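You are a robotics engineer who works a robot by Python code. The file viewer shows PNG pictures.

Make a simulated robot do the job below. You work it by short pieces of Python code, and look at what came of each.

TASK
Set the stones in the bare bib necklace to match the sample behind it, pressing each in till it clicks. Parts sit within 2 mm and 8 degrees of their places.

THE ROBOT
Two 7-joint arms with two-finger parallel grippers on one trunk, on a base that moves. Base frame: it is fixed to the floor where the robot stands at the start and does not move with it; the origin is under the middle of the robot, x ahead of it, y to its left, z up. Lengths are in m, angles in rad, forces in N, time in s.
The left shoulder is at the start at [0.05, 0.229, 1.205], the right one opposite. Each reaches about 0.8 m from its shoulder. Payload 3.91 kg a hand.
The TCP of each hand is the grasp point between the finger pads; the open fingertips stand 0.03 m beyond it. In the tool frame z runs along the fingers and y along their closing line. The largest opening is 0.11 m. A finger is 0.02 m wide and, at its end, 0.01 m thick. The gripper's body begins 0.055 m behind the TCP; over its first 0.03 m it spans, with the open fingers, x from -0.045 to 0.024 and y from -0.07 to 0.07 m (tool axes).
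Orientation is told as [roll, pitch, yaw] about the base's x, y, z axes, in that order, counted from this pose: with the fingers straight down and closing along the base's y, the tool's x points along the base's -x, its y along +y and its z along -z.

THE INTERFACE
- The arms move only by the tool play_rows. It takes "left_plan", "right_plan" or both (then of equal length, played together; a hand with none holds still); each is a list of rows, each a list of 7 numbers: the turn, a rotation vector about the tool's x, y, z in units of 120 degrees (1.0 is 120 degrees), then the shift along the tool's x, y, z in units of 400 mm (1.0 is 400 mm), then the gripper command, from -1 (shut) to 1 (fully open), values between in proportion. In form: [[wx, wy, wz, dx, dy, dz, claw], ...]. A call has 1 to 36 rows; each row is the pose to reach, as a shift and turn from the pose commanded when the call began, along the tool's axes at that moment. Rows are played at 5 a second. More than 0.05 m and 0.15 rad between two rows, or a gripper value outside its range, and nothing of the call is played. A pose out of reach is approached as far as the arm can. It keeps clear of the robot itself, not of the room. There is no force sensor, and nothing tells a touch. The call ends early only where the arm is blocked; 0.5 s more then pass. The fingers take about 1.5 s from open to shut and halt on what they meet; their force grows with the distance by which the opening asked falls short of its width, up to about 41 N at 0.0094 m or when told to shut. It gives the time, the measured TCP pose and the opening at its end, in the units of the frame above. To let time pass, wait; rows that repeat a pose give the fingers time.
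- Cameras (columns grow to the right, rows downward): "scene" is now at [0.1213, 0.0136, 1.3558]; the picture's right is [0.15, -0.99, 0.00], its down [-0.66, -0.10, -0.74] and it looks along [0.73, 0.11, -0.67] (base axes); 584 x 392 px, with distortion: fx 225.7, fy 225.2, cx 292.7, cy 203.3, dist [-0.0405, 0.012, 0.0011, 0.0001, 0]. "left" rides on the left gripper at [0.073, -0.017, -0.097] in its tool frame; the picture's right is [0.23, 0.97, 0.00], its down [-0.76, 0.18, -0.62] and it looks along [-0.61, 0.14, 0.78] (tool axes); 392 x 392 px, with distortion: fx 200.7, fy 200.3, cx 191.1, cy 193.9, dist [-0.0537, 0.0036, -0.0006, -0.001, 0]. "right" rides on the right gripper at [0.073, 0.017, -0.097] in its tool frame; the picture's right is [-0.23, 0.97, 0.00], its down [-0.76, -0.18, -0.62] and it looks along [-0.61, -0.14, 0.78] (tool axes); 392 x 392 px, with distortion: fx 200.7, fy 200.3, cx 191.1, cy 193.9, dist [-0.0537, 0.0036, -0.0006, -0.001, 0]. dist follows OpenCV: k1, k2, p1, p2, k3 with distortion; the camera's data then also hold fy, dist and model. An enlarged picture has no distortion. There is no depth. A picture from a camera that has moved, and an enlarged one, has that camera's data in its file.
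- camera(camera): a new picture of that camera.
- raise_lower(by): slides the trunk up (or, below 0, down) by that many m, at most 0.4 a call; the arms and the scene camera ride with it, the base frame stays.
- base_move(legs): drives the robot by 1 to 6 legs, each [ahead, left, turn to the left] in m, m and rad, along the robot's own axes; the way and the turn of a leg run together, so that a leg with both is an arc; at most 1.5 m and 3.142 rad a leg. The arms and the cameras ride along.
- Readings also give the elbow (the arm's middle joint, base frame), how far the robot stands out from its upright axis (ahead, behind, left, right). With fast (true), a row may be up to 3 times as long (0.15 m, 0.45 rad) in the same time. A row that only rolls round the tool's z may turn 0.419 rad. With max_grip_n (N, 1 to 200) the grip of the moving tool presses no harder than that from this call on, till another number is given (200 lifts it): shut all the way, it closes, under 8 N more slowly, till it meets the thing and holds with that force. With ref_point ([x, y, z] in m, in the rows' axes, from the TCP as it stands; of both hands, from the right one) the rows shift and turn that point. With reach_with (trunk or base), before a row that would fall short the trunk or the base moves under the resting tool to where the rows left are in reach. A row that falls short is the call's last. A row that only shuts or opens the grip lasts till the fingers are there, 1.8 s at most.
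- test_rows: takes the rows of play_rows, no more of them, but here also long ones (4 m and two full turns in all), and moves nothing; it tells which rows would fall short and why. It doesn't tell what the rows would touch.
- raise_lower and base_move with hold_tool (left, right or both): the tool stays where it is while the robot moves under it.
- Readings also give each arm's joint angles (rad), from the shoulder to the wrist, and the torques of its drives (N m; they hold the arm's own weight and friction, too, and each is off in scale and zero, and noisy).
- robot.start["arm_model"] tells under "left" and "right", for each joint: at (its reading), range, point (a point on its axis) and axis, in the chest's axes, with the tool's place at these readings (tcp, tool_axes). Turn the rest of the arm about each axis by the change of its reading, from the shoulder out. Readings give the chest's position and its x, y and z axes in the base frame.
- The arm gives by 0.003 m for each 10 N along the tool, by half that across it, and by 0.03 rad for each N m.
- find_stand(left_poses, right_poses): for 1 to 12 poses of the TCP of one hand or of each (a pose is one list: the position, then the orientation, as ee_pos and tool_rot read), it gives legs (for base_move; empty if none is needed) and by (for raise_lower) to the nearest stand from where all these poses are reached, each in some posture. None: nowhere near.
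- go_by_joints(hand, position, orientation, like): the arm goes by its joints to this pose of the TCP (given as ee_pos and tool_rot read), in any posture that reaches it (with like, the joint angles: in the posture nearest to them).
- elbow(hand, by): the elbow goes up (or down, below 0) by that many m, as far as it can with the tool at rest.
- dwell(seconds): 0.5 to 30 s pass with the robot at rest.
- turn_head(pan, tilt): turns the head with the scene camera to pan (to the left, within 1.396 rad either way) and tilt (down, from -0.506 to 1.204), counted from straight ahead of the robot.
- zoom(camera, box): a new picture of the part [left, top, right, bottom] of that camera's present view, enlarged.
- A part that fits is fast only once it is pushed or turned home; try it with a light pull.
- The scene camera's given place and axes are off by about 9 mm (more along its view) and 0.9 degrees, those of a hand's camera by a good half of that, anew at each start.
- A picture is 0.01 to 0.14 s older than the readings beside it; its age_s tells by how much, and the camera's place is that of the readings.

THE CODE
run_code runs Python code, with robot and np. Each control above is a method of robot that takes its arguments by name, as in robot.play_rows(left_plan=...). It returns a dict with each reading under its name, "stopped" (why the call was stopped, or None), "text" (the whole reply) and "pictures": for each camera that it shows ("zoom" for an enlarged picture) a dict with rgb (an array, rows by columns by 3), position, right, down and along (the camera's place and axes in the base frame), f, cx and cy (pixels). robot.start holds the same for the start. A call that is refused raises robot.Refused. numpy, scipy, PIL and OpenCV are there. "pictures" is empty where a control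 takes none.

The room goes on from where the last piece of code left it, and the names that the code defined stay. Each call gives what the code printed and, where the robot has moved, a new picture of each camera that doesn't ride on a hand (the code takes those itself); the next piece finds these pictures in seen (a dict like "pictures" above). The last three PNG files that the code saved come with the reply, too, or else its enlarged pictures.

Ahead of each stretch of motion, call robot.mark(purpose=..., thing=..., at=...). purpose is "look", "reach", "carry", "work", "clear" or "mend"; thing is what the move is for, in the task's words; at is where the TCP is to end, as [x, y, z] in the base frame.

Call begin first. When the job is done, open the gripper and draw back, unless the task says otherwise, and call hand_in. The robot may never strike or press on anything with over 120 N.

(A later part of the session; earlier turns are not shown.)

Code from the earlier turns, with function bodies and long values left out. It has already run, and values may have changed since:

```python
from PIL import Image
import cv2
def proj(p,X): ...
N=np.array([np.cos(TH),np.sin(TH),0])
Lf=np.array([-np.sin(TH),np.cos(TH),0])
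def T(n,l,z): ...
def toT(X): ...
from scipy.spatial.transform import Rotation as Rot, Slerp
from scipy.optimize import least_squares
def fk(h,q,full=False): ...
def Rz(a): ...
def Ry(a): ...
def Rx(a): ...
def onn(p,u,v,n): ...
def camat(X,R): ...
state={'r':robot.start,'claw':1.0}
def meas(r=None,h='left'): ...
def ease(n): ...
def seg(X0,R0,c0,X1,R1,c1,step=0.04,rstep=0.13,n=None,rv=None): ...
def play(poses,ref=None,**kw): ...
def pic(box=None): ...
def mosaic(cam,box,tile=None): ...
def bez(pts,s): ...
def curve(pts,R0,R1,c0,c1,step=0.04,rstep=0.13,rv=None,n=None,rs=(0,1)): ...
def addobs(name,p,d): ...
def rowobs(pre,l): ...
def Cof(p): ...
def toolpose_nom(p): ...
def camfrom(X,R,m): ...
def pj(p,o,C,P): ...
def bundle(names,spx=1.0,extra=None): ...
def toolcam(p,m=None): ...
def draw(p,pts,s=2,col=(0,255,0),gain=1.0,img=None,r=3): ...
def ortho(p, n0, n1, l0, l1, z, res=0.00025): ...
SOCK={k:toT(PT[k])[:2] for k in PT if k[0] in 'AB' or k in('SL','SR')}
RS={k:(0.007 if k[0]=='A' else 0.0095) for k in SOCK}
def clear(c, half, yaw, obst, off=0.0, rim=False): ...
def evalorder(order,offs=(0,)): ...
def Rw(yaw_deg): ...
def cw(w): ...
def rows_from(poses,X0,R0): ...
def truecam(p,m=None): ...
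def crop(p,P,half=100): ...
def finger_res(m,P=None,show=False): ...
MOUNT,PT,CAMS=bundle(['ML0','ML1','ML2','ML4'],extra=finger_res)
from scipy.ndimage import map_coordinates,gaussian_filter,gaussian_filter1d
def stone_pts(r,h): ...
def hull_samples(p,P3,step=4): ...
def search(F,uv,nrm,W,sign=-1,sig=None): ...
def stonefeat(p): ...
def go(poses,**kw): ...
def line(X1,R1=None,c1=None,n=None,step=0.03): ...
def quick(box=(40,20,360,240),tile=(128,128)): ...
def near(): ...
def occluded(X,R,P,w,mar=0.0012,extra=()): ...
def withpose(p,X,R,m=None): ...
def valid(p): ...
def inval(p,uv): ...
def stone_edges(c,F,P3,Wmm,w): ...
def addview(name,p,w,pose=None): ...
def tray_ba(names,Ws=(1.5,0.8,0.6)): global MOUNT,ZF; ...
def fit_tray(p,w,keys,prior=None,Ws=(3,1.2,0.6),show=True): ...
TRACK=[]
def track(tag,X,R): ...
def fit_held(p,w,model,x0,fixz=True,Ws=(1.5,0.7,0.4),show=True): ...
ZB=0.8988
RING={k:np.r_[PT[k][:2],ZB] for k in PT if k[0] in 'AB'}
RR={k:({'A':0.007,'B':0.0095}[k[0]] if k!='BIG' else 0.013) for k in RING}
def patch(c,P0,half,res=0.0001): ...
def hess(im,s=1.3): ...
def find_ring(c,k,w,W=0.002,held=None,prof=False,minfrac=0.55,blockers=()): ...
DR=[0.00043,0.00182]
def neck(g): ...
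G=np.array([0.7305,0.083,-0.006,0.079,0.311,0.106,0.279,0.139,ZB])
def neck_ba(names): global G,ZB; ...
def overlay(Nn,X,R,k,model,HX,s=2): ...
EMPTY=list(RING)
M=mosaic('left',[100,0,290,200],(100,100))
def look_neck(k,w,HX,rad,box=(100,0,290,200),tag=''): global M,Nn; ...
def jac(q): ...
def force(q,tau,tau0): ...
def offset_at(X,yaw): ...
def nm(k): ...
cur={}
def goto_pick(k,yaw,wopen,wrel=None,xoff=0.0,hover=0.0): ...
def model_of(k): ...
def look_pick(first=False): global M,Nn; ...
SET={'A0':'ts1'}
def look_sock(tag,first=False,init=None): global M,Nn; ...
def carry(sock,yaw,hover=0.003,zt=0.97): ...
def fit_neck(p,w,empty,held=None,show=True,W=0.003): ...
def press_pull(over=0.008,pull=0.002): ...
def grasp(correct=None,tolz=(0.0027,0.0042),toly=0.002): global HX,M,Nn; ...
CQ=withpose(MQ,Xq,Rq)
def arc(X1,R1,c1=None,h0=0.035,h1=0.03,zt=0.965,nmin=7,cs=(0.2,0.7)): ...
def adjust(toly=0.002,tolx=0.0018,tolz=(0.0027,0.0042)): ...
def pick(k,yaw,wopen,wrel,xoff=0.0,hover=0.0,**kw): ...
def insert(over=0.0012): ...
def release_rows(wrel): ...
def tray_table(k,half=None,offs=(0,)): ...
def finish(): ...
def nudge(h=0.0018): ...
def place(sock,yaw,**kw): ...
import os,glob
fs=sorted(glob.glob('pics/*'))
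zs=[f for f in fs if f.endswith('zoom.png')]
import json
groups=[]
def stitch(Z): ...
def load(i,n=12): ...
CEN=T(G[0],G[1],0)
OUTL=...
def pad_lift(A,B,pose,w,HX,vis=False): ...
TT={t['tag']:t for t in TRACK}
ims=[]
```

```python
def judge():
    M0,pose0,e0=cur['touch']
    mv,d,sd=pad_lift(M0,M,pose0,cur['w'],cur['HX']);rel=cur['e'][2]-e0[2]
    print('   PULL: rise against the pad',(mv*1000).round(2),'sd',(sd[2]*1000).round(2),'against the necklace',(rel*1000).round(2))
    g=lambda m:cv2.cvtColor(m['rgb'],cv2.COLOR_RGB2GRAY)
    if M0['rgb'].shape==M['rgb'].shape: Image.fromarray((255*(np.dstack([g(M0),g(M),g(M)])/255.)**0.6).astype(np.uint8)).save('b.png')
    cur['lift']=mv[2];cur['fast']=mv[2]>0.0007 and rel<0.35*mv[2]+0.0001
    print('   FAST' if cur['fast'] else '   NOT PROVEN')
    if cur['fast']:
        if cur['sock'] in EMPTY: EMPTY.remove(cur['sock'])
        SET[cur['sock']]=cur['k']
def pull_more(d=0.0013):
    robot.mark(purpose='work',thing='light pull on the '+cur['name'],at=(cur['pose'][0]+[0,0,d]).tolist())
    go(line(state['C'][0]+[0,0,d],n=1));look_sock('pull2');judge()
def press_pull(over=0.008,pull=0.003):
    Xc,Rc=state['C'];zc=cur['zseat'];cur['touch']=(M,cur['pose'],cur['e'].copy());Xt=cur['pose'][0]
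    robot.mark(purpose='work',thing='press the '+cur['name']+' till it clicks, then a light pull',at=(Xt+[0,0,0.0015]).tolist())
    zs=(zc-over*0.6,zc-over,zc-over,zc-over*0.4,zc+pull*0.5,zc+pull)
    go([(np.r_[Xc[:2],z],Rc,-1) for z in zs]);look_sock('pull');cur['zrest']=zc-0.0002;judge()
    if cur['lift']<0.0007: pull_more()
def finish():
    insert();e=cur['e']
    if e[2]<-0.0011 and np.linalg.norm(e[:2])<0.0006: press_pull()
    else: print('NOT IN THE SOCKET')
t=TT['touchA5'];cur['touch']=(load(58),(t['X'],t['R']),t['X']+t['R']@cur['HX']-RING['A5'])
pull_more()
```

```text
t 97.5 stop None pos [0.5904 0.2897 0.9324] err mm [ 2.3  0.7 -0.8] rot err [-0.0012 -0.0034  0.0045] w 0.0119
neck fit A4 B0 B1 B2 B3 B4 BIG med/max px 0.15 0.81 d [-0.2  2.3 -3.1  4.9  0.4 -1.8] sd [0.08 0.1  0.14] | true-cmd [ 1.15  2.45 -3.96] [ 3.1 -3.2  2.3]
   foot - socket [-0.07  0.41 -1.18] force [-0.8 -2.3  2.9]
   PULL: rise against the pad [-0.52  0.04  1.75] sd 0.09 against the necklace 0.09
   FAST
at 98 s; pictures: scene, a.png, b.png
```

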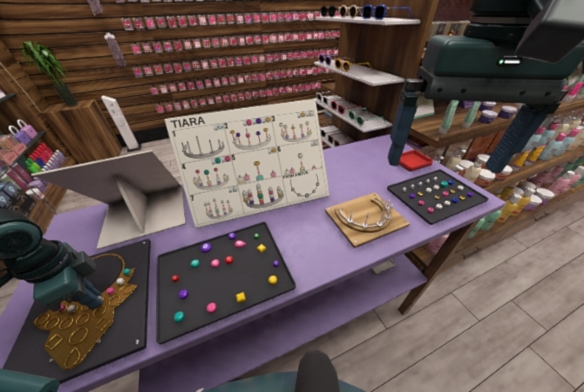

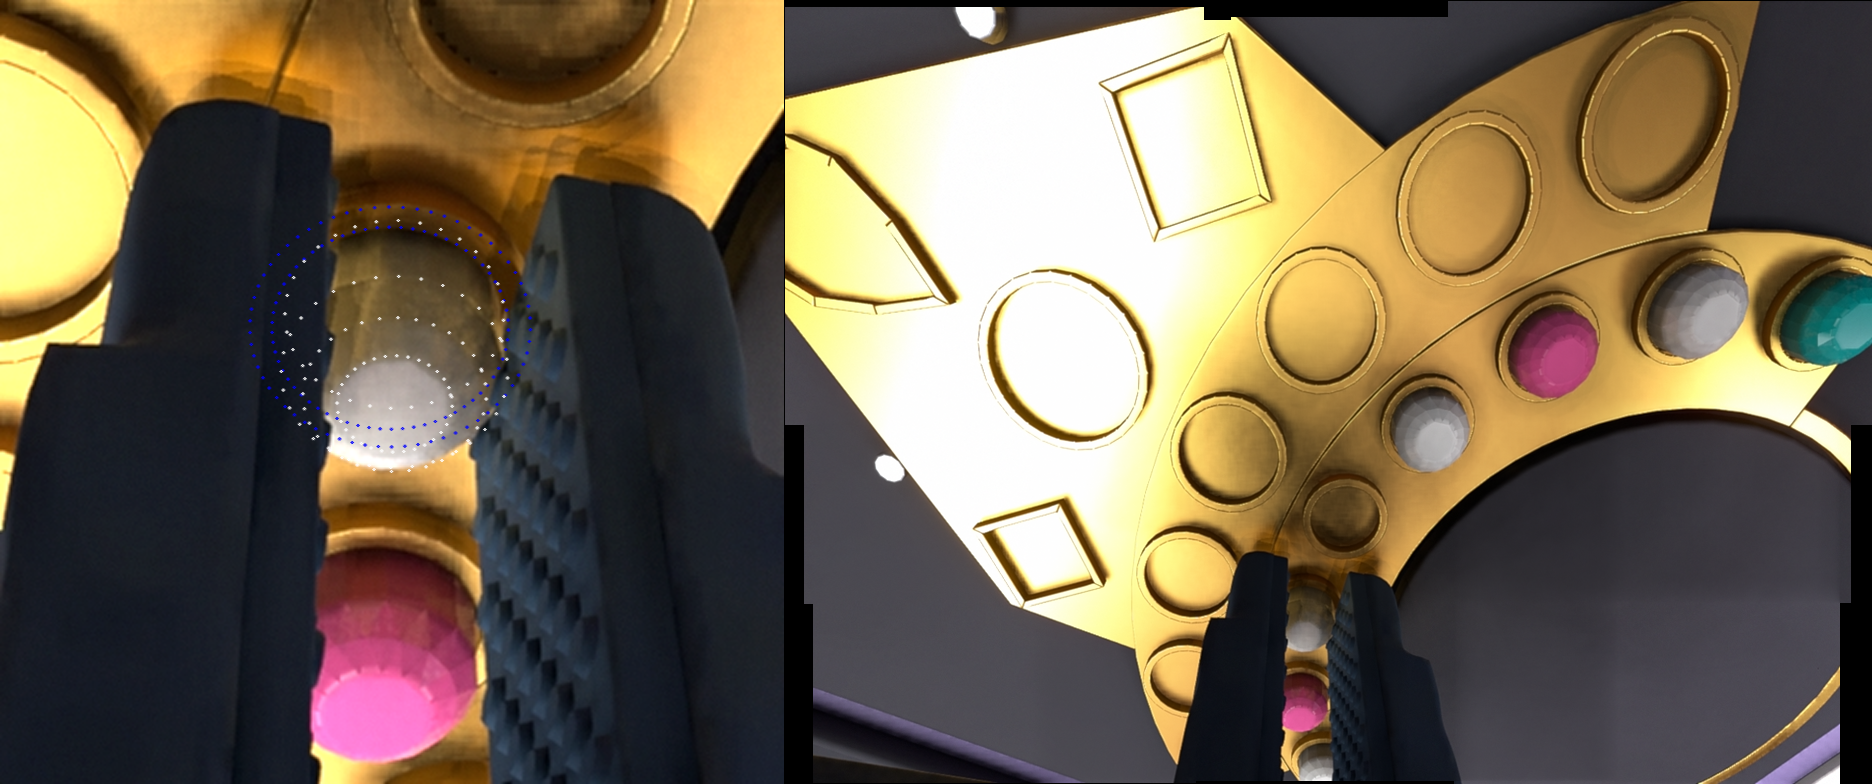

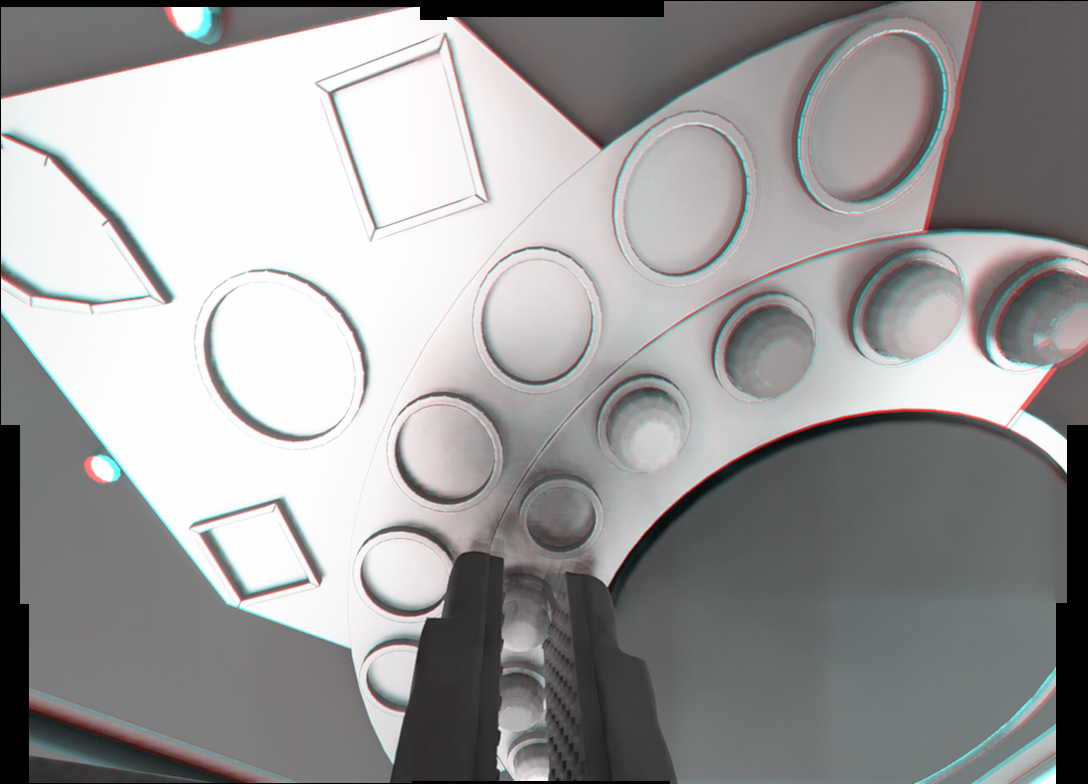

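```python
if pick('vs',-90,0.022,0.022) and 0.0325<cur['HX'][2]<0.0346: place('A4',-90)
```

```text
t 98.6 stop None pos [0.5894 0.2891 0.9296] err mm [1.3 0.1 0.3] rot err [-0.0008 -0.0006  0.0025] w 0.0222
t 102.4 stop None pos [ 0.6685 -0.0907  0.9178] err mm [ 2.  -0.7  1.8] rot err [-0.002  -0.0061  0.0038] w 0.0222
tray fit: stones 4 med px 0.37 d [-0.7  0.3 -0.9 -2.5 -2.  -0.7] sd [0.06 0.11 0.15] | true-cmd [0.82 0.07 1.14] [-5.1 -8.6  3.6]
   foot in tool frame [ 0.84  0.84 33.65]
t 102.9 stop None pos [ 0.6685 -0.0906  0.9177] err mm [ 2.  -0.6  1.7] rot err [-0.002  -0.0061  0.0038] w 0.0124
tray fit: stones 3 med px 0.38 d [-0.7  0.3 -1.1 -1.5 -2.5 -0.4] sd [0.07 0.1  0.15] | true-cmd [0.77 0.1  0.89] [-4.1 -9.1  4. ]
held [ 0.92  0.25 33.4 ] n 89 med px 0.3
t 106.8 stop None pos [0.5798 0.3079 0.9353] err mm [1.4 1.5 0.4] rot err [-0.002  -0.0061  0.0038] w 0.0123
neck fit B0 B1 B2 B3 BIG med/max px 0.13 0.22 d [ 0.1  2.2 -1.5 -2.9  0.6 -0.4] sd [0.11 0.1  0.15] | true-cmd [ 1.58  3.73 -1.65] [-6.2 -6.2  2.8]
   foot - socket [0.35 1.43 2.2 ] force [0. 0. 0.]
t 107.7 stop None pos [0.5789 0.3066 0.9309] err mm [0.8 1.6 1.9] rot err [ 0.0036 -0.0093  0.0048] w 0.0124
neck fit B0 B1 B2 B3 BIG med/max px 0.11 0.24 d [ 0.4  1.8 -0.6 -3.   0.7 -0.8] sd [0.1  0.09 0.15] | true-cmd [1.54 3.68 0.65] [  0.9 -10.1   3.2]
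   foot - socket [ 0.09  0.19 -1.45] force [-3.1 -3.7 -4.5]
t 109.2 stop None pos [0.5796 0.3066 0.9319] err mm [ 1.5  1.6 -1.3] rot err [-0.0025 -0.0074  0.0058] w 0.0124
neck fit B0 B1 B2 B3 BIG med/max px 0.25 0.4 d [ -0.2   2.3  -2.2 -15.    3.3  -2.4] sd [0.13 0.13 0.2 ] | true-cmd [ 1.79  4.3  -3.32] [-17.7  -4.5   3.3]
   foot - socket [ 0.16  0.18 -1.22] force [-1.6  0.6  3.2]
   PULL: rise against the pad [0.1  0.15 1.3 ] sd 0.06 against the necklace 0.22
   FAST
at 109 s; pictures: scene, g.png, a.png, b.png
```

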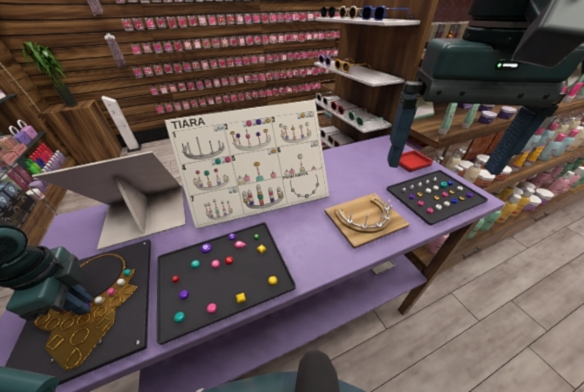

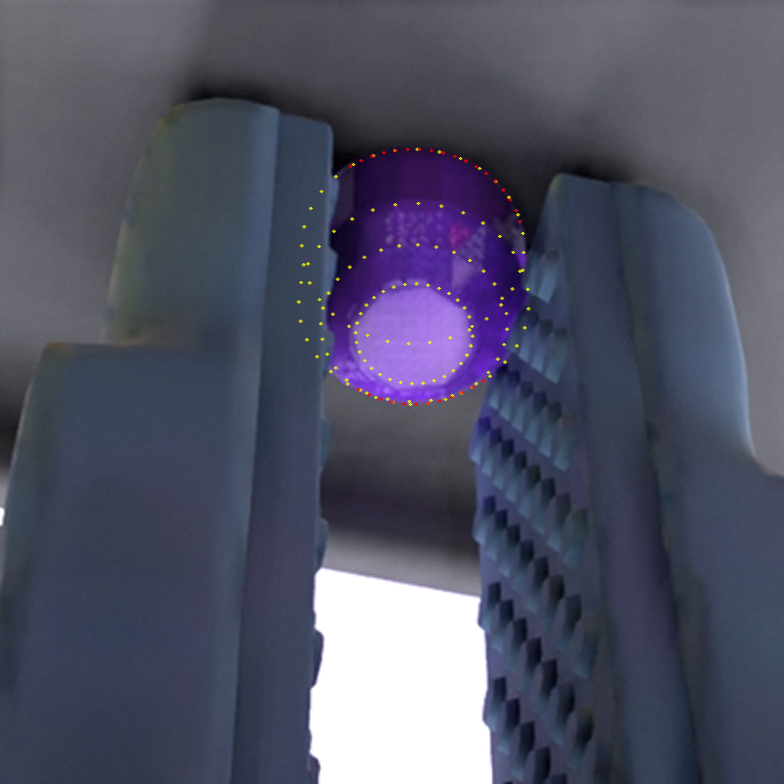

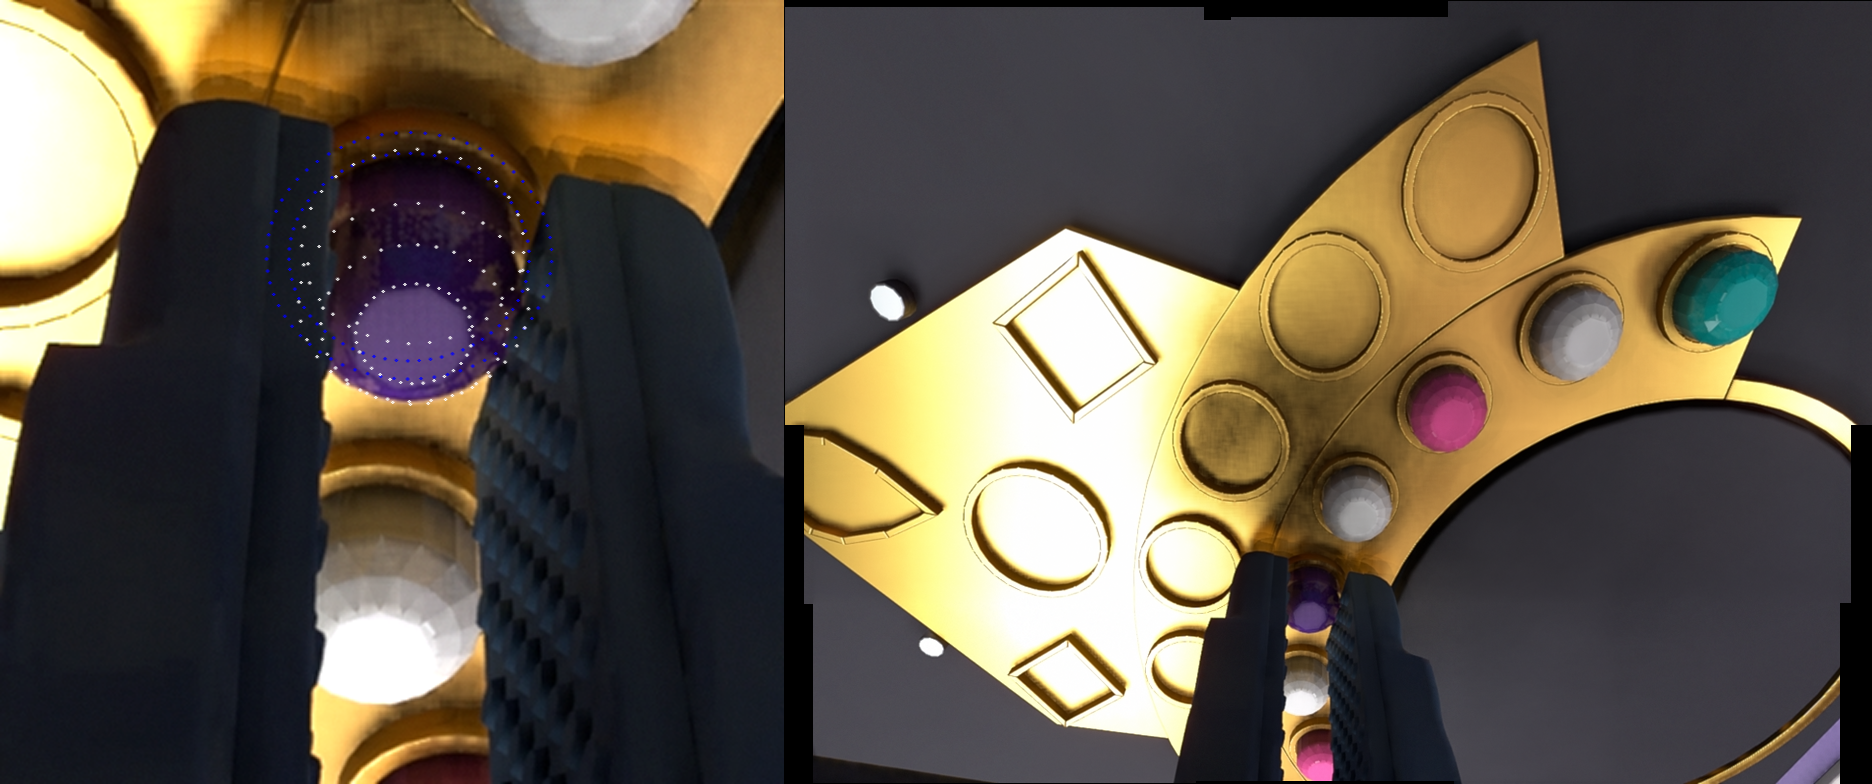

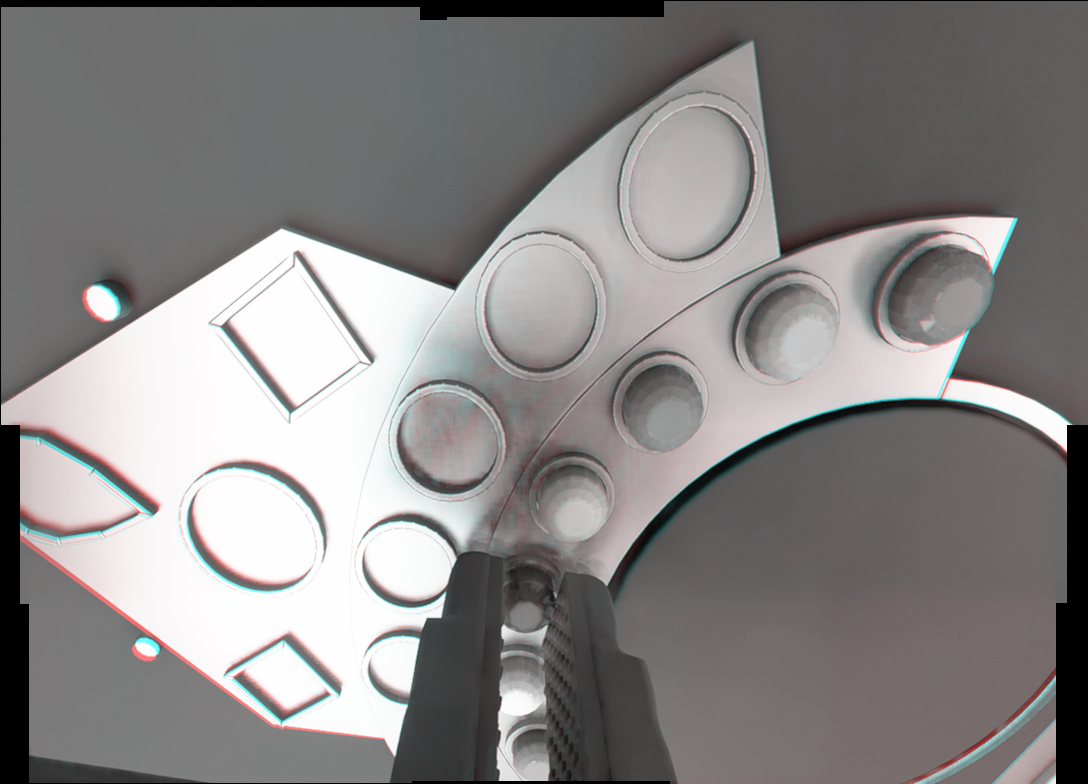

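```python
def nk(u,v):   # necklace frame: u to the right, v from the neck's centre toward me (m)
    ph=G[2];return T(G[0]-v*np.cos(ph)+u*np.sin(ph),G[1]-v*np.sin(ph)-u*np.cos(ph),ZB)
def poly_lines(V,step=0.0005,skip=0.0008):
    P=[];Nn_=[]
    for a,b in zip(V,np.roll(V,-1,0)):
        L=np.linalg.norm(b-a);d=(b-a)/L
        for s in np.arange(skip,L-skip,step): P.append(a+d*s);Nn_.append([d[1],-d[0]])
    return np.array(P),np.array(Nn_)
def mir(h): h=np.array(h)/1000;return np.array(list(h)+[[-u,v] for u,v in h[-2:0:-1]])
DIN=mir([(0,160.8),(6.45,169.35),(10.1,178.3),(9.45,184.15),(5.7,188.7),(0,190.2)])
DOUT=mir([(0,158.5),(7.75,168.7),(11.5,178.25),(10.8,184.55),(6.3,189.9),(0,191.65)])
RING.update(SL=nk(-0.04,0.131),SR=nk(0.04,0.131),DROP=nk(0,0.178))
dia=lambda u,h:np.array([[u,0.131-h],[u+h,0.131],[u,0.131+h],[u-h,0.131]])
SHAPE={'SL':[dia(-0.04,(0.0085+d)*2**.5) for d in DR],'SR':[dia(0.04,(0.0085+d)*2**.5) for d in DR],'DROP':[DIN,DOUT]}
SHAPE={k:[np.array([nk(*p) for p in V]) for V in v] for k,v in SHAPE.items()}
RR.update(SL=0.0115,SR=0.0115,DROP=0.012)
def lines_of(k,filled):
    out=[]
    for i in((1,) if filled else (0,1)):
        if k in SHAPE: P,n_=poly_lines(SHAPE[k][i]-RING[k])
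        else:
            th=np.linspace(0,2*np.pi,120,endpoint=False);n_=np.c_[np.cos(th),np.sin(th)];P=np.c_[n_*(RR[k]+DR[i]),0*th]
        out.append((P,n_))
    return np.concatenate([o[0] for o in out]),np.concatenate([o[1] for o in out])
def hidden_by_stones(o,P):
    occ=np.zeros(len(P),bool)
    for k in SET:
        if np.linalg.norm(P.mean(0)-RING[k])>0.05: continue
        for h,s in((0.001,1),(0.003,1),(0.005,1),(0.0074,0.8),(0.0083,0.5)):
            Q=P+(o-P)*(h/(o[2]-P[:,2]))[:,None];occ|=np.linalg.norm((Q-RING[k])[:,:2],axis=1)<RR[k]*s+0.0007
    return occ
def find_feat(c,k,w,W,held):
    P0=RING[k];filled=k in SET;res=1e-4
    if ((P0-c['position'])@c['along'])<0.04 or not inval(c,proj(c,P0))[0]: return None
    Po,n_=lines_of(k,filled);P=P0+Po;half=np.abs(Po).max()+0.0008+W
    ex=[] if held is None else [(held[0]+[-held[1],-held[1],-0.01],held[0]+[held[1],held[1],0])]
    vis=~occluded(c['X'],c['R'],P,w,mar=0.0005+W/2,extra=ex)&inval(c,proj(c,P))&inval(c,proj(c,P0+Po*1.15))&~hidden_by_stones(c['position'],P)
    if vis.mean()<0.5: return None
    im,ok,_=patch(c,P0,half);H=hess(im);m=(im.shape[0]-1)/2;g0=-np.arange(-half,half+res/2,res)[0]/res
    n=int(round(W/res));gy,gx=np.mgrid[-n:n+1,-n:n+1];S=np.zeros(gx.shape)
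    for p_,(a,b) in zip(Po[vis],n_[vis]):
        co=[g0+p_[1]/res+gy,g0+p_[0]/res+gx]
        S+=np.sqrt(np.abs(sum(q*map_coordinates(h,co,order=1) for q,h in zip((a*a,2*a*b,b*b),H)))+0.3)
    S=gaussian_filter(S/vis.sum(),0.7,mode='nearest');iy,ix=np.unravel_index(S.argmax(),S.shape)
    if min(iy,ix)==0 or max(iy,ix)==2*n: return None
    q=lambda a,b,c_:.5*(a-c_)/(a-2*b+c_)
    return P0+np.array([ix-n+q(*S[iy,ix-1:ix+2]),iy-n+q(*S[iy-1:iy+2,ix]),0])*res,vis.mean()
SET0=dict(SET)
for tag,i,hx,drop in (('hoverA5',57,[-.00375,0,.0328],('A5','A4')),('hoverA6',51,[0,0,.034],('A6','A5','A4')),('hoverA3',35,[-.004,0,.0336],('A3','A4','A5','A6','A7','A8'))):
    SET={k:v for k,v in SET0.items() if k not in drop};t=TT[tag];c=withpose(load(i),t['X'],t['R']);print(tag)
    for k in RING:
        f_=find_feat(c,k,0.0125,0.0007,(np.array(hx),0.007))
        if f_: print('  ',k,'filled' if k in SET else '',((f_[0]-RING[k])@np.c_[N,Lf]*1000).round(2),round(f_[1],2),end=';')
    print()
SET=SET0
for k in SHAPE: f_=find_feat(CQ,k,0.0125,0.0007,None);print(k,((f_[0]-RING[k])@np.c_[N,Lf]*1000).round(2),f_[1])
```

```text
hoverA5
   A0 filled [-0.54 -0.18] 0.59;   A1 filled [-0.01 -0.01] 0.64;   A2 filled [ 0.06 -0.03] 0.67;   A3 filled [0.09 0.04] 0.68;   A4  [0.02 0.  ] 1.0;   B0  [-0.02 -0.01] 1.0;   B1  [0.07 0.04] 1.0;   B2  [-0.04 -0.08] 1.0;   B3  [-0.01 -0.02] 1.0;   B4  [-0.02  0.04] 0.67;   BIG  [0.01 0.03] 1.0;   SL  [-0.03  0.02] 1.0;   SR  [0.04 0.09] 1.0;   DROP  [0.06 0.01] 0.72;
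hoverA6
   A1 filled [-0.18 -0.05] 0.58;   A2 filled [-0.09  0.  ] 0.65;   A3 filled [0.   0.02] 0.68;   A4  [ 0.06 -0.04] 1.0;   A5  [-0.01 -0.05] 1.0;   B1  [-0.07 -0.02] 0.75;   B2  [0.02 0.02] 1.0;   B3  [ 0.02 -0.01] 1.0;   B4  [-0.01 -0.03] 1.0;   B5  [-0.05  0.03] 1.0;   B6  [-0.02  0.12] 0.52;   BIG  [-0.03  0.09] 0.63;   SR  [0.07 0.02] 1.0;
hoverA3
   A4  [ 0.01 -0.02] 1.0;   A5  [-0.    0.01] 1.0;   A6  [0.02 0.05] 1.0;   A7  [ 0.06 -0.02] 1.0;   A8  [-0.03 -0.03] 0.6;   B3  [ 0.01 -0.01] 1.0;   B4  [ 0. -0.] 1.0;   B5  [-0.    0.01] 1.0;   BIG  [-0.   -0.02] 1.0;   SL  [ 0.04 -0.17] 1.0;   SR  [ 0.08 -0.25] 1.0;   DROP  [ 0.24 -0.02] 0.8;
SL [-0.36  0.23] 1.0
SR [ 0.03 -0.16] 1.0
DROP [ 0.05 -0.14] 1.0
at 109 s; pictures: none, as the robot has not moved
```

```python
def fit_neck(p,w,empty=None,held=None,show=True,W=0.003):
    nom=toolpose_nom(p);pose=lambda d:(nom[0]+d[:3],Rot.from_rotvec(d[3:]).as_matrix()@nom[1]);d=state.get('dneck',np.zeros(6)).copy()
    keys=[k for k in RING if k!=cur.get('sock')]
    for W_ in (W,0.0007,0.0005):
        c=withpose(p,*pose(d));o={};wt=[]
        for k in keys:
            f_=find_feat(c,k,w,W_,held)
            if f_: o[k]=proj(c,f_[0])[0];wt.append(f_[1]*(0.7 if k in SET else 1))
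        P=np.array([RING[k] for k in o]);uv=np.array(list(o.values()));wt=np.array(wt)[:,None]
        s=least_squares(lambda d:np.r_[d[:3]/[0.002,0.002,0.002],d[3:]/[0.005,0.005,0.012],((pj(p,*camfrom(*pose(d),MOUNT),P)-uv)*wt).ravel()/0.3],d,x_scale=1e-3,loss='soft_l1' if W_!=W else 'cauchy',f_scale=1.5 if W_!=W else 4);d=s.x
    X,R=pose(d);e=pj(p,*camfrom(X,R,MOUNT),P)-uv;sd=np.sqrt(np.diag(np.linalg.inv(s.jac.T@s.jac)));state['dlast']=d
    if show: print('neck fit',' '.join(o),'med/max px',np.median(np.abs(e)).round(2),np.abs(e).max().round(2),'d',(d*1000).round(1),'sd',(sd[:3]*1000).round(2),'| true-cmd',((X-state['C'][0])*1000).round(2),(Rot.from_matrix(R@state['C'][1].T).as_rotvec()*1000).round(1))
    return X,R,o
X,R,o=fit_neck(M,0.0124,held=(cur['HX'],0.007));print((X+R@cur['HX']-RING['A4'])*1000)
SOCK.update({k:toT(RING[k])[:2] for k in RING})
def best(k,done,half,lo=-100,hi=80):
    ob=[(SOCK[j],RS[j]) for j in done];out=[]
    for off in (0,0.003,0.0045,-0.003,-0.0045):
        ys=np.arange(lo,hi,2);c=np.array([clear(SOCK[k],half,np.radians(y_),ob,off) for y_ in ys]);out.append((off*1000,int(ys[c.argmax()]),round(float(c.max())*1000,1)))
    return out
A_=[f'A{i}' for i in range(9)]
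for i in range(7):
    for nb in (None,i-1,i+1):
        if nb is None or 0<=nb<7: print(f'B{i}','next to',nb,best(f'B{i}',A_+([] if nb is None else [f'B{nb}']),0.0115))
```

```text
neck fit A0 A1 A2 A3 B0 B1 B2 B3 BIG SL SR DROP med/max px 0.2 0.87 d [-0.1  2.1 -2.5 -7.5  7.6 -2.4] sd [0.08 0.06 0.11] | true-cmd [ 1.93  4.02 -3.56] [-10.2  -0.1   3.2]
[ 0.1451  0.1612 -1.4659]
B0 next to None [(0, -46, 11.1), (3.0, -46, 14.1), (4.5, -46, 15.6), (-3.0, -46, 8.1), (-4.5, -46, 6.6)]
B0 next to 1 [(0, 12, 3.6), (3.0, -84, 3.5), (4.5, -84, 5.0), (-3.0, 4, 3.3), (-4.5, -2, 3.2)]
B1 next to None [(0, -30, 11.6), (3.0, -30, 14.6), (4.5, -30, 16.0), (-3.0, -30, 8.6), (-4.5, -32, 7.1)]
B1 next to 0 [(0, 16, 4.8), (3.0, 22, 6.3), (4.5, 26, 6.4), (-3.0, 16, 1.8), (-4.5, 16, 0.3)]
B1 next to 2 [(0, 24, 2.3), (3.0, -70, 4.2), (4.5, -70, 5.7), (-3.0, 16, 2.2), (-4.5, 12, 1.8)]
B2 next to None [(0, -16, 12.2), (3.0, -14, 15.2), (4.5, -14, 16.7), (-3.0, -16, 9.6), (-4.5, -16, 8.4)]
B2 next to 1 [(0, 30, 3.7), (3.0, 30, 6.7), (4.5, 30, 8.0), (-3.0, 30, 0.7), (-4.5, 30, -0.8)]
B2 next to 3 [(0, -56, 2.0), (3.0, -56, 5.0), (4.5, -56, 6.5), (-3.0, 28, 1.0), (-4.5, 24, 0.9)]
B3 next to None [(0, 0, 13.5), (3.0, 0, 16.0), (4.5, 0, 17.3), (-3.0, 0, 10.9), (-4.5, 0, 9.5)]
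B3 next to 2 [(0, 42, 3.0), (3.0, 42, 6.0), (4.5, 42, 7.5), (-3.0, -42, 0.1), (-4.5, -38, -0.2)]
B3 next to 4 [(0, -42, 2.8), (3.0, -42, 5.8), (4.5, -42, 7.3), (-3.0, 42, 0.0), (-4.5, 36, -0.2)]
B4 next to None [(0, 14, 12.4), (3.0, 14, 15.3), (4.5, 14, 16.7), (-3.0, 16, 9.5), (-4.5, 16, 8.3)]
B4 next to 3 [(0, 56, 1.9), (3.0, 56, 4.9), (4.5, 56, 6.4), (-3.0, -28, 0.8), (-4.5, -24, 0.9)]
B4 next to 5 [(0, -30, 3.8), (3.0, -30, 6.8), (4.5, -30, 8.0), (-3.0, -30, 0.8), (-4.5, -30, -0.7)]
B5 next to None [(0, 30, 11.7), (3.0, 30, 14.5), (4.5, 30, 15.9), (-3.0, 30, 8.7), (-4.5, 30, 7.2)]
B5 next to 4 [(0, -24, 2.2), (3.0, 70, 4.0), (4.5, 70, 5.5), (-3.0, -16, 2.2), (-4.5, -100, 1.9)]
B5 next to 6 [(0, -18, 4.7), (3.0, -22, 6.3), (4.5, -26, 6.4), (-3.0, -18, 1.7), (-4.5, -18, 0.2)]
B6 next to None [(0, 46, 11.2), (3.0, 46, 14.1), (4.5, 46, 15.6), (-3.0, 46, 8.2), (-4.5, 46, 6.7)]
B6 next to 5 [(0, -12, 3.5), (3.0, -22, 3.2), (4.5, 78, 3.2), (-3.0, -96, 3.4), (-4.5, -96, 4.9)]
at 109 s; pictures: none, as the robot has not moved
```

```python
for k in ('v2','t2','p2','y','p1','t1','v1'): tray_table(k,offs=(0.004,))
print(best('B6',A_,0.0115),[ (y_,round(1000*clear(SOCK['B6'],0.0115,np.radians(y_),[(SOCK[j],RS[j]) for j in A_],0.004),1)) for y_ in (0,10,20,30,40)])
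```

```text
v2 0.004 {-100: -16, -90: -14, -80: -15, -70: -15, -60: -14, -50: -13, -40: -11, -30: -8, -20: -4, -10: -1, 0: 3, 10: -1, 20: -4, 30: -8, 40: -11, 50: -13}
t2 0.004 {-100: 14, -90: 17, -80: 20, -70: 20, -60: 20, -50: 18, -40: 17, -30: 17, -20: 17, -10: 16, 0: 14, 10: 13, 20: 14, 30: 13, 40: 13, 50: 13}
p2 0.004 {-100: 20, -90: 19, -80: 16, -70: 14, -60: 11, -50: 7, -40: 3, -30: 0, -20: -1, -10: 0, 0: 0, 10: -1, 20: -3, 30: -3, 40: 1, 50: 4}
y 0.004 {-100: 9, -90: 9, -80: 7, -70: 6, -60: 5, -50: 6, -40: 7, -30: 9, -20: 12, -10: 15, 0: 15, 10: 13, 20: 12, 30: 9, 40: 7, 50: 6}
p1 0.004 {-100: 1, -90: 1, -80: -1, -70: -2, -60: -3, -50: -2, -40: -1, -30: 1, -20: 4, -10: 7, 0: 11, 10: 7, 20: 4, 30: 1, 40: -1, 50: -2}
t1 0.004 {-100: 9, -90: 10, -80: 8, -70: 6, -60: 6, -50: 6, -40: 7, -30: 9, -20: 11, -10: 13, 0: 15, 10: 14, 20: 12, 30: 9, 40: 7, 50: 6}
v1 0.004 {-100: 15, -90: 14, -80: 12, -70: 12, -60: 13, -50: 16, -40: 20, -30: 20, -20: 20, -10: 20, 0: 20, 10: 20, 20: 17, 30: 14, 40: 12, 50: 12}
[(0, 46, 11.2), (3.0, 46, 14.1), (4.5, 46, 15.6), (-3.0, 46, 8.2), (-4.5, 46, 6.7)] [(0, np.float64(3.7)), (10, np.float64(4.2)), (20, np.float64(6.4)), (30, np.float64(9.6)), (40, np.float64(13.2))]
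at 109 s; pictures: none, as the robot has not moved
```

```python
state['dneck']=np.array([0.2,1.5,-1.0,0,0,0])/1000
def okheld(): return 0.0325<cur['HX'][2]<0.0346
if pick('v2',0,0.027,0.022,xoff=-0.004) and okheld(): place('B6',30,hover=0.0035)
```

```text
t 110.1 stop None pos [0.5797 0.3062 0.9299] err mm [ 1.6  1.2 -0.1] rot err [-0.0007 -0.0067  0.0058] w 0.022
t 114.2 stop None pos [0.7583 0.0287 0.9181] err mm [1.2 0.5 1.9] rot err [-0.0019 -0.0007  0.001 ] w 0.0266
tray fit: stones 6 med px 0.3 d [ 0.4 -0.8 -1.3  2.2  0.1  1.3] sd [0.06 0.05 0.08] | true-cmd [ 0.91 -0.2   0.55] [-0.  -1.2  2.5]
   foot in tool frame [-4.43  0.66 33.27]
t 115.0 stop None pos [0.7591 0.0298 0.9177] err mm [2.  1.6 1.5] rot err [-0.0012 -0.0026  0.001 ] w 0.0171
tray fit: stones 5 med px 0.3 d [-0.1 -0.7 -1.2  1.6  0.7  2.1] sd [0.06 0.05 0.09] | true-cmd [0.8  0.34 0.51] [ 0.1 -1.6  2.5]
held [-4.11 -0.01 33.23] n 128 med px 0.44
t 117.7 stop None pos [0.6104 0.2351 0.9349] err mm [ 0.4  0.1 -0.1] rot err [-0.0023 -0.0059 -0.0016] w 0.0172
neck fit B2 B3 B4 BIG SL SR med/max px 0.18 0.42 d [ 0.9  1.5 -1.3 -0.8  2.9  0.6] sd [0.15 0.23 0.43] | true-cmd [ 1.03  1.18 -1.48] [-1.2 -3.3 -0.5]
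   foot - socket [-0.66  0.28  2.59] force [0. 0. 0.]
t 118.7 stop None pos [0.613  0.2362 0.9306] err mm [2.4 1.4 1.8] rot err [-0.003  -0.0053 -0.0006] w 0.0172
neck fit A4 B2 B3 B4 BIG SL SR med/max px 0.22 1.0 d [ -1.1  -0.   -0.8   0.2  -0.1 -16.6] sd [0.15 0.21 0.4 ] | true-cmd [0.62 1.18 0.93] [ -2.2  -5.8 -16.8]
   foot - socket [-0.27 -0.07 -1.17] force [ 0.   0.6 -2.2]
t 120.2 stop None pos [0.6124 0.2352 0.9325] err mm [ 1.8  0.4 -0.5] rot err [-0.0058 -0.0056 -0.0006] w 0.0172
neck fit A4 B2 B3 B4 BIG SL SR med/max px 0.16 0.54 d [  0.1  -0.   -2.4   7.7   7.2 -12. ] sd [0.14 0.22 0.43] | true-cmd [ 1.06  0.91 -3.02] [  2.3   1.8 -13.6]
   foot - socket [-0.09 -0.19 -0.92] force [-1.   0.6  2.8]
   PULL: rise against the pad [-0.18 -0.1   1.84] sd 0.11 against the necklace 0.25
   FAST
at 120 s; pictures: scene, g.png, a.png, b.png
```

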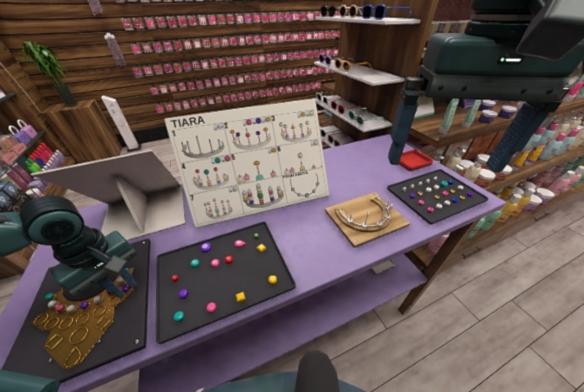

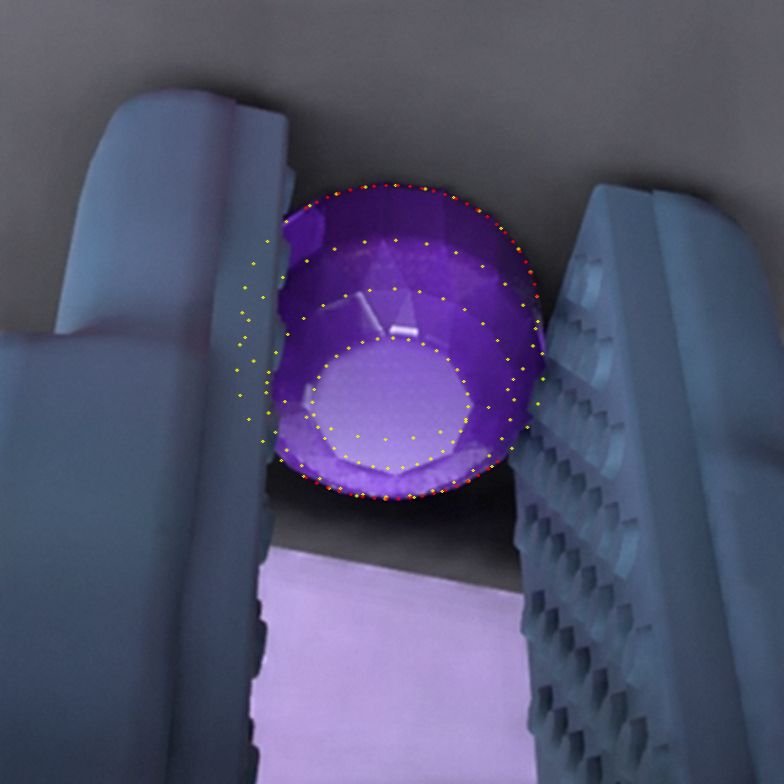

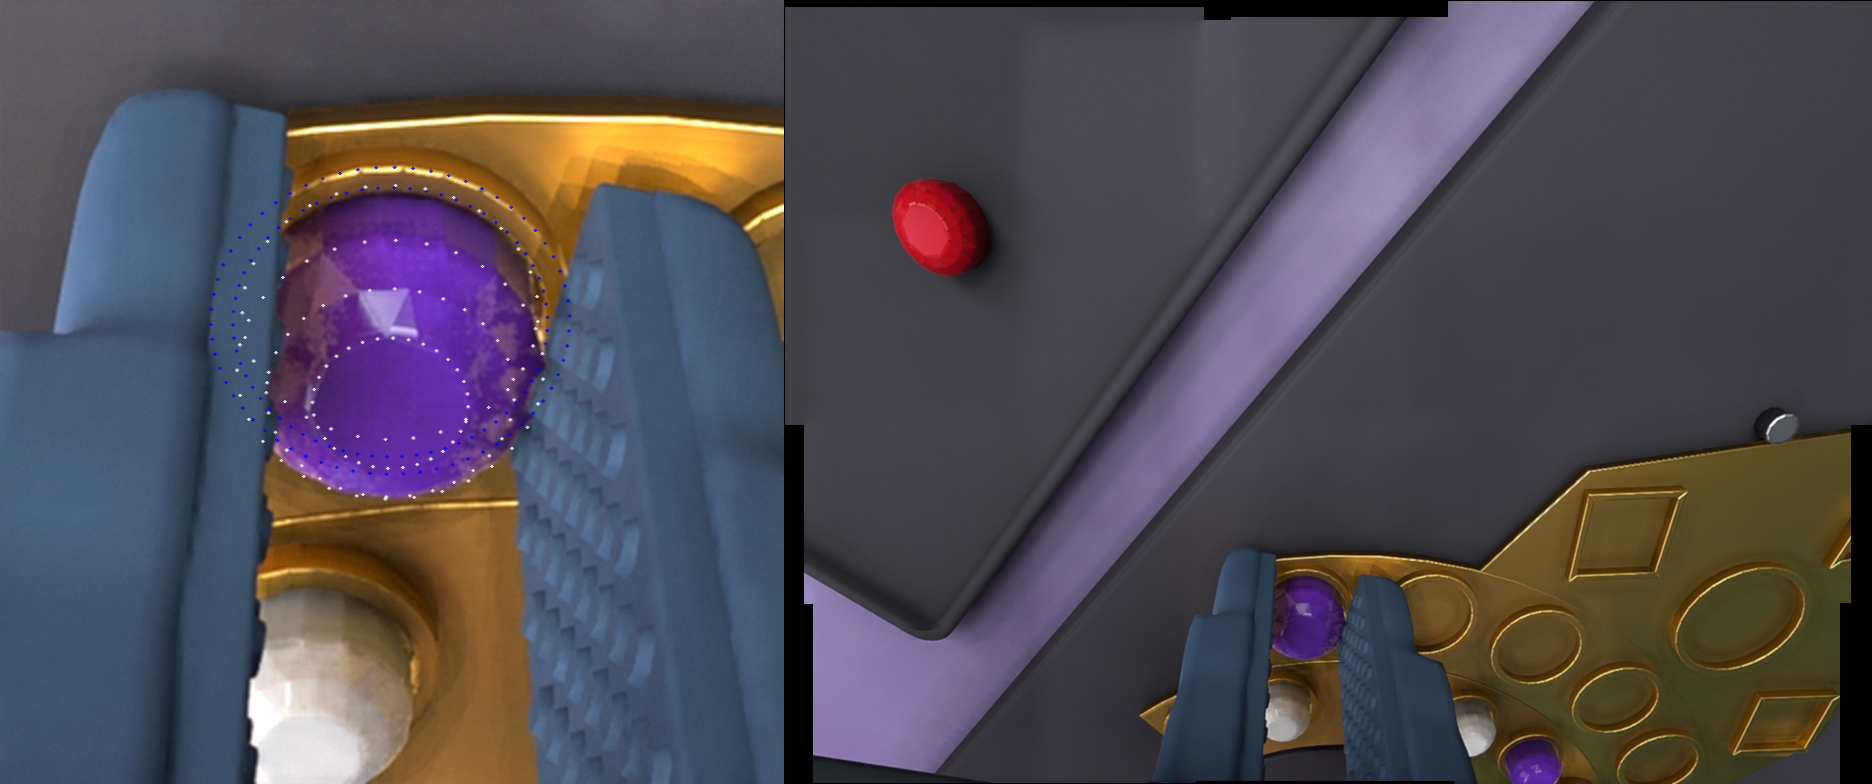

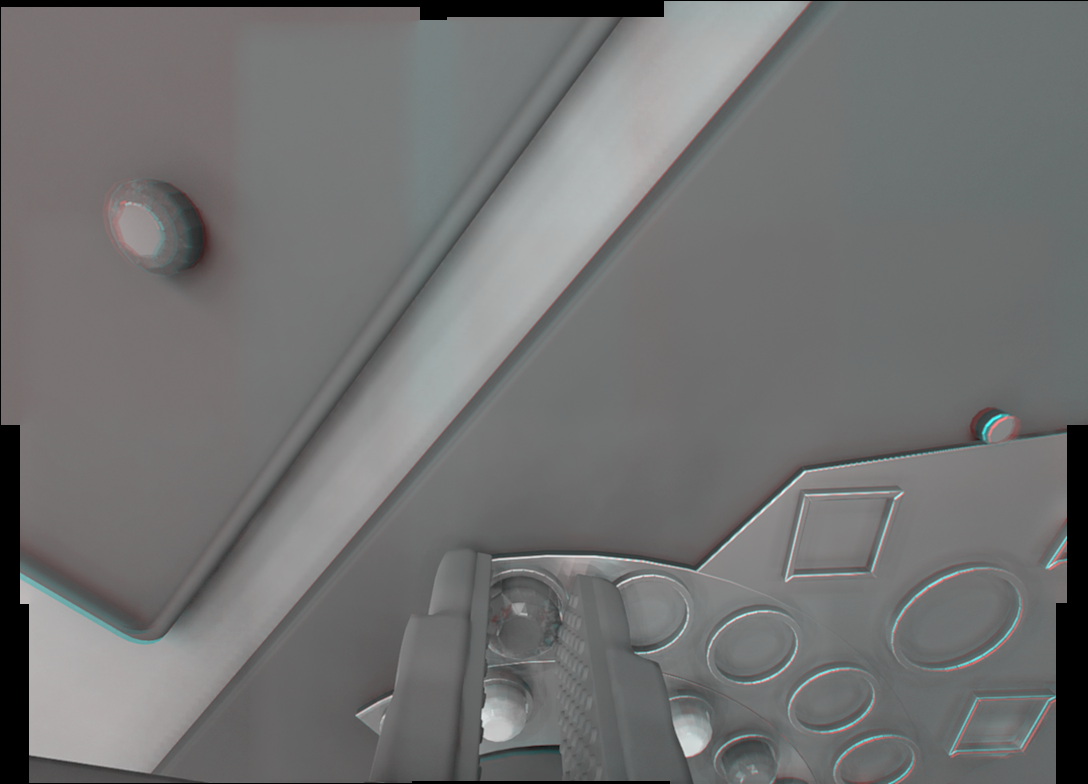

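```python
state['dneck']=np.array([0.0,0.5,-1.0,0,0,-6])/1000
if pick('t2',-15,0.027,0.023,xoff=-0.004) and okheld():
    carry('B5',-24,hover=0.004)
```

```text
t 121.0 stop None pos [0.6136 0.2349 0.9297] err mm [ 3.   0.1 -0.1] rot err [-0.0037 -0.0061  0.0004] w 0.0232
t 123.5 stop None pos [0.6774 0.1094 0.9179] err mm [2.4 1.1 1.1] rot err [-0.0025 -0.0053  0.0028] w 0.0263
tray fit: stones 5 med px 0.25 d [-1.  -0.5 -1.2  0.3  0.2 -0.5] sd [0.06 0.06 0.08] | true-cmd [1.08 0.96 0.01] [-1.3 -6.8  2.1]
   foot in tool frame [-4.09 -0.77 33.37]
t 124.0 stop None pos [0.6774 0.1093 0.9178] err mm [2.4 1.  1. ] rot err [-0.0026 -0.0043 -0.0002] w 0.0171
tray fit: stones 5 med px 0.24 d [-0.9 -0.4 -1.2  0.1  0.5  1.1] sd [0.06 0.06 0.09] | true-cmd [ 1.14  0.91 -0.16] [-1.6 -5.9  2.2]
held [-3.9  -0.14 33.19] n 129 med px 0.47
t 125.9 stop None pos [0.5861 0.2532 0.9359] err mm [2.6 0.8 0.2] rot err [-0.0013 -0.0059 -0.0001] w 0.017
neck fit A1 A2 A3 A4 B1 B2 B3 B4 BIG SL SR med/max px 0.19 1.22 d [ -0.9   1.3  -1.3   1.4  -3.7 -12.1] sd [0.12 0.07 0.25] | true-cmd [ 1.28  1.43 -1.54] [  0.8 -10.2 -12.6]
   foot - socket [ 0.07 -0.03  3.28] force [0. 0. 0.]
at 126 s; pictures: scene, g.png, a.png
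```

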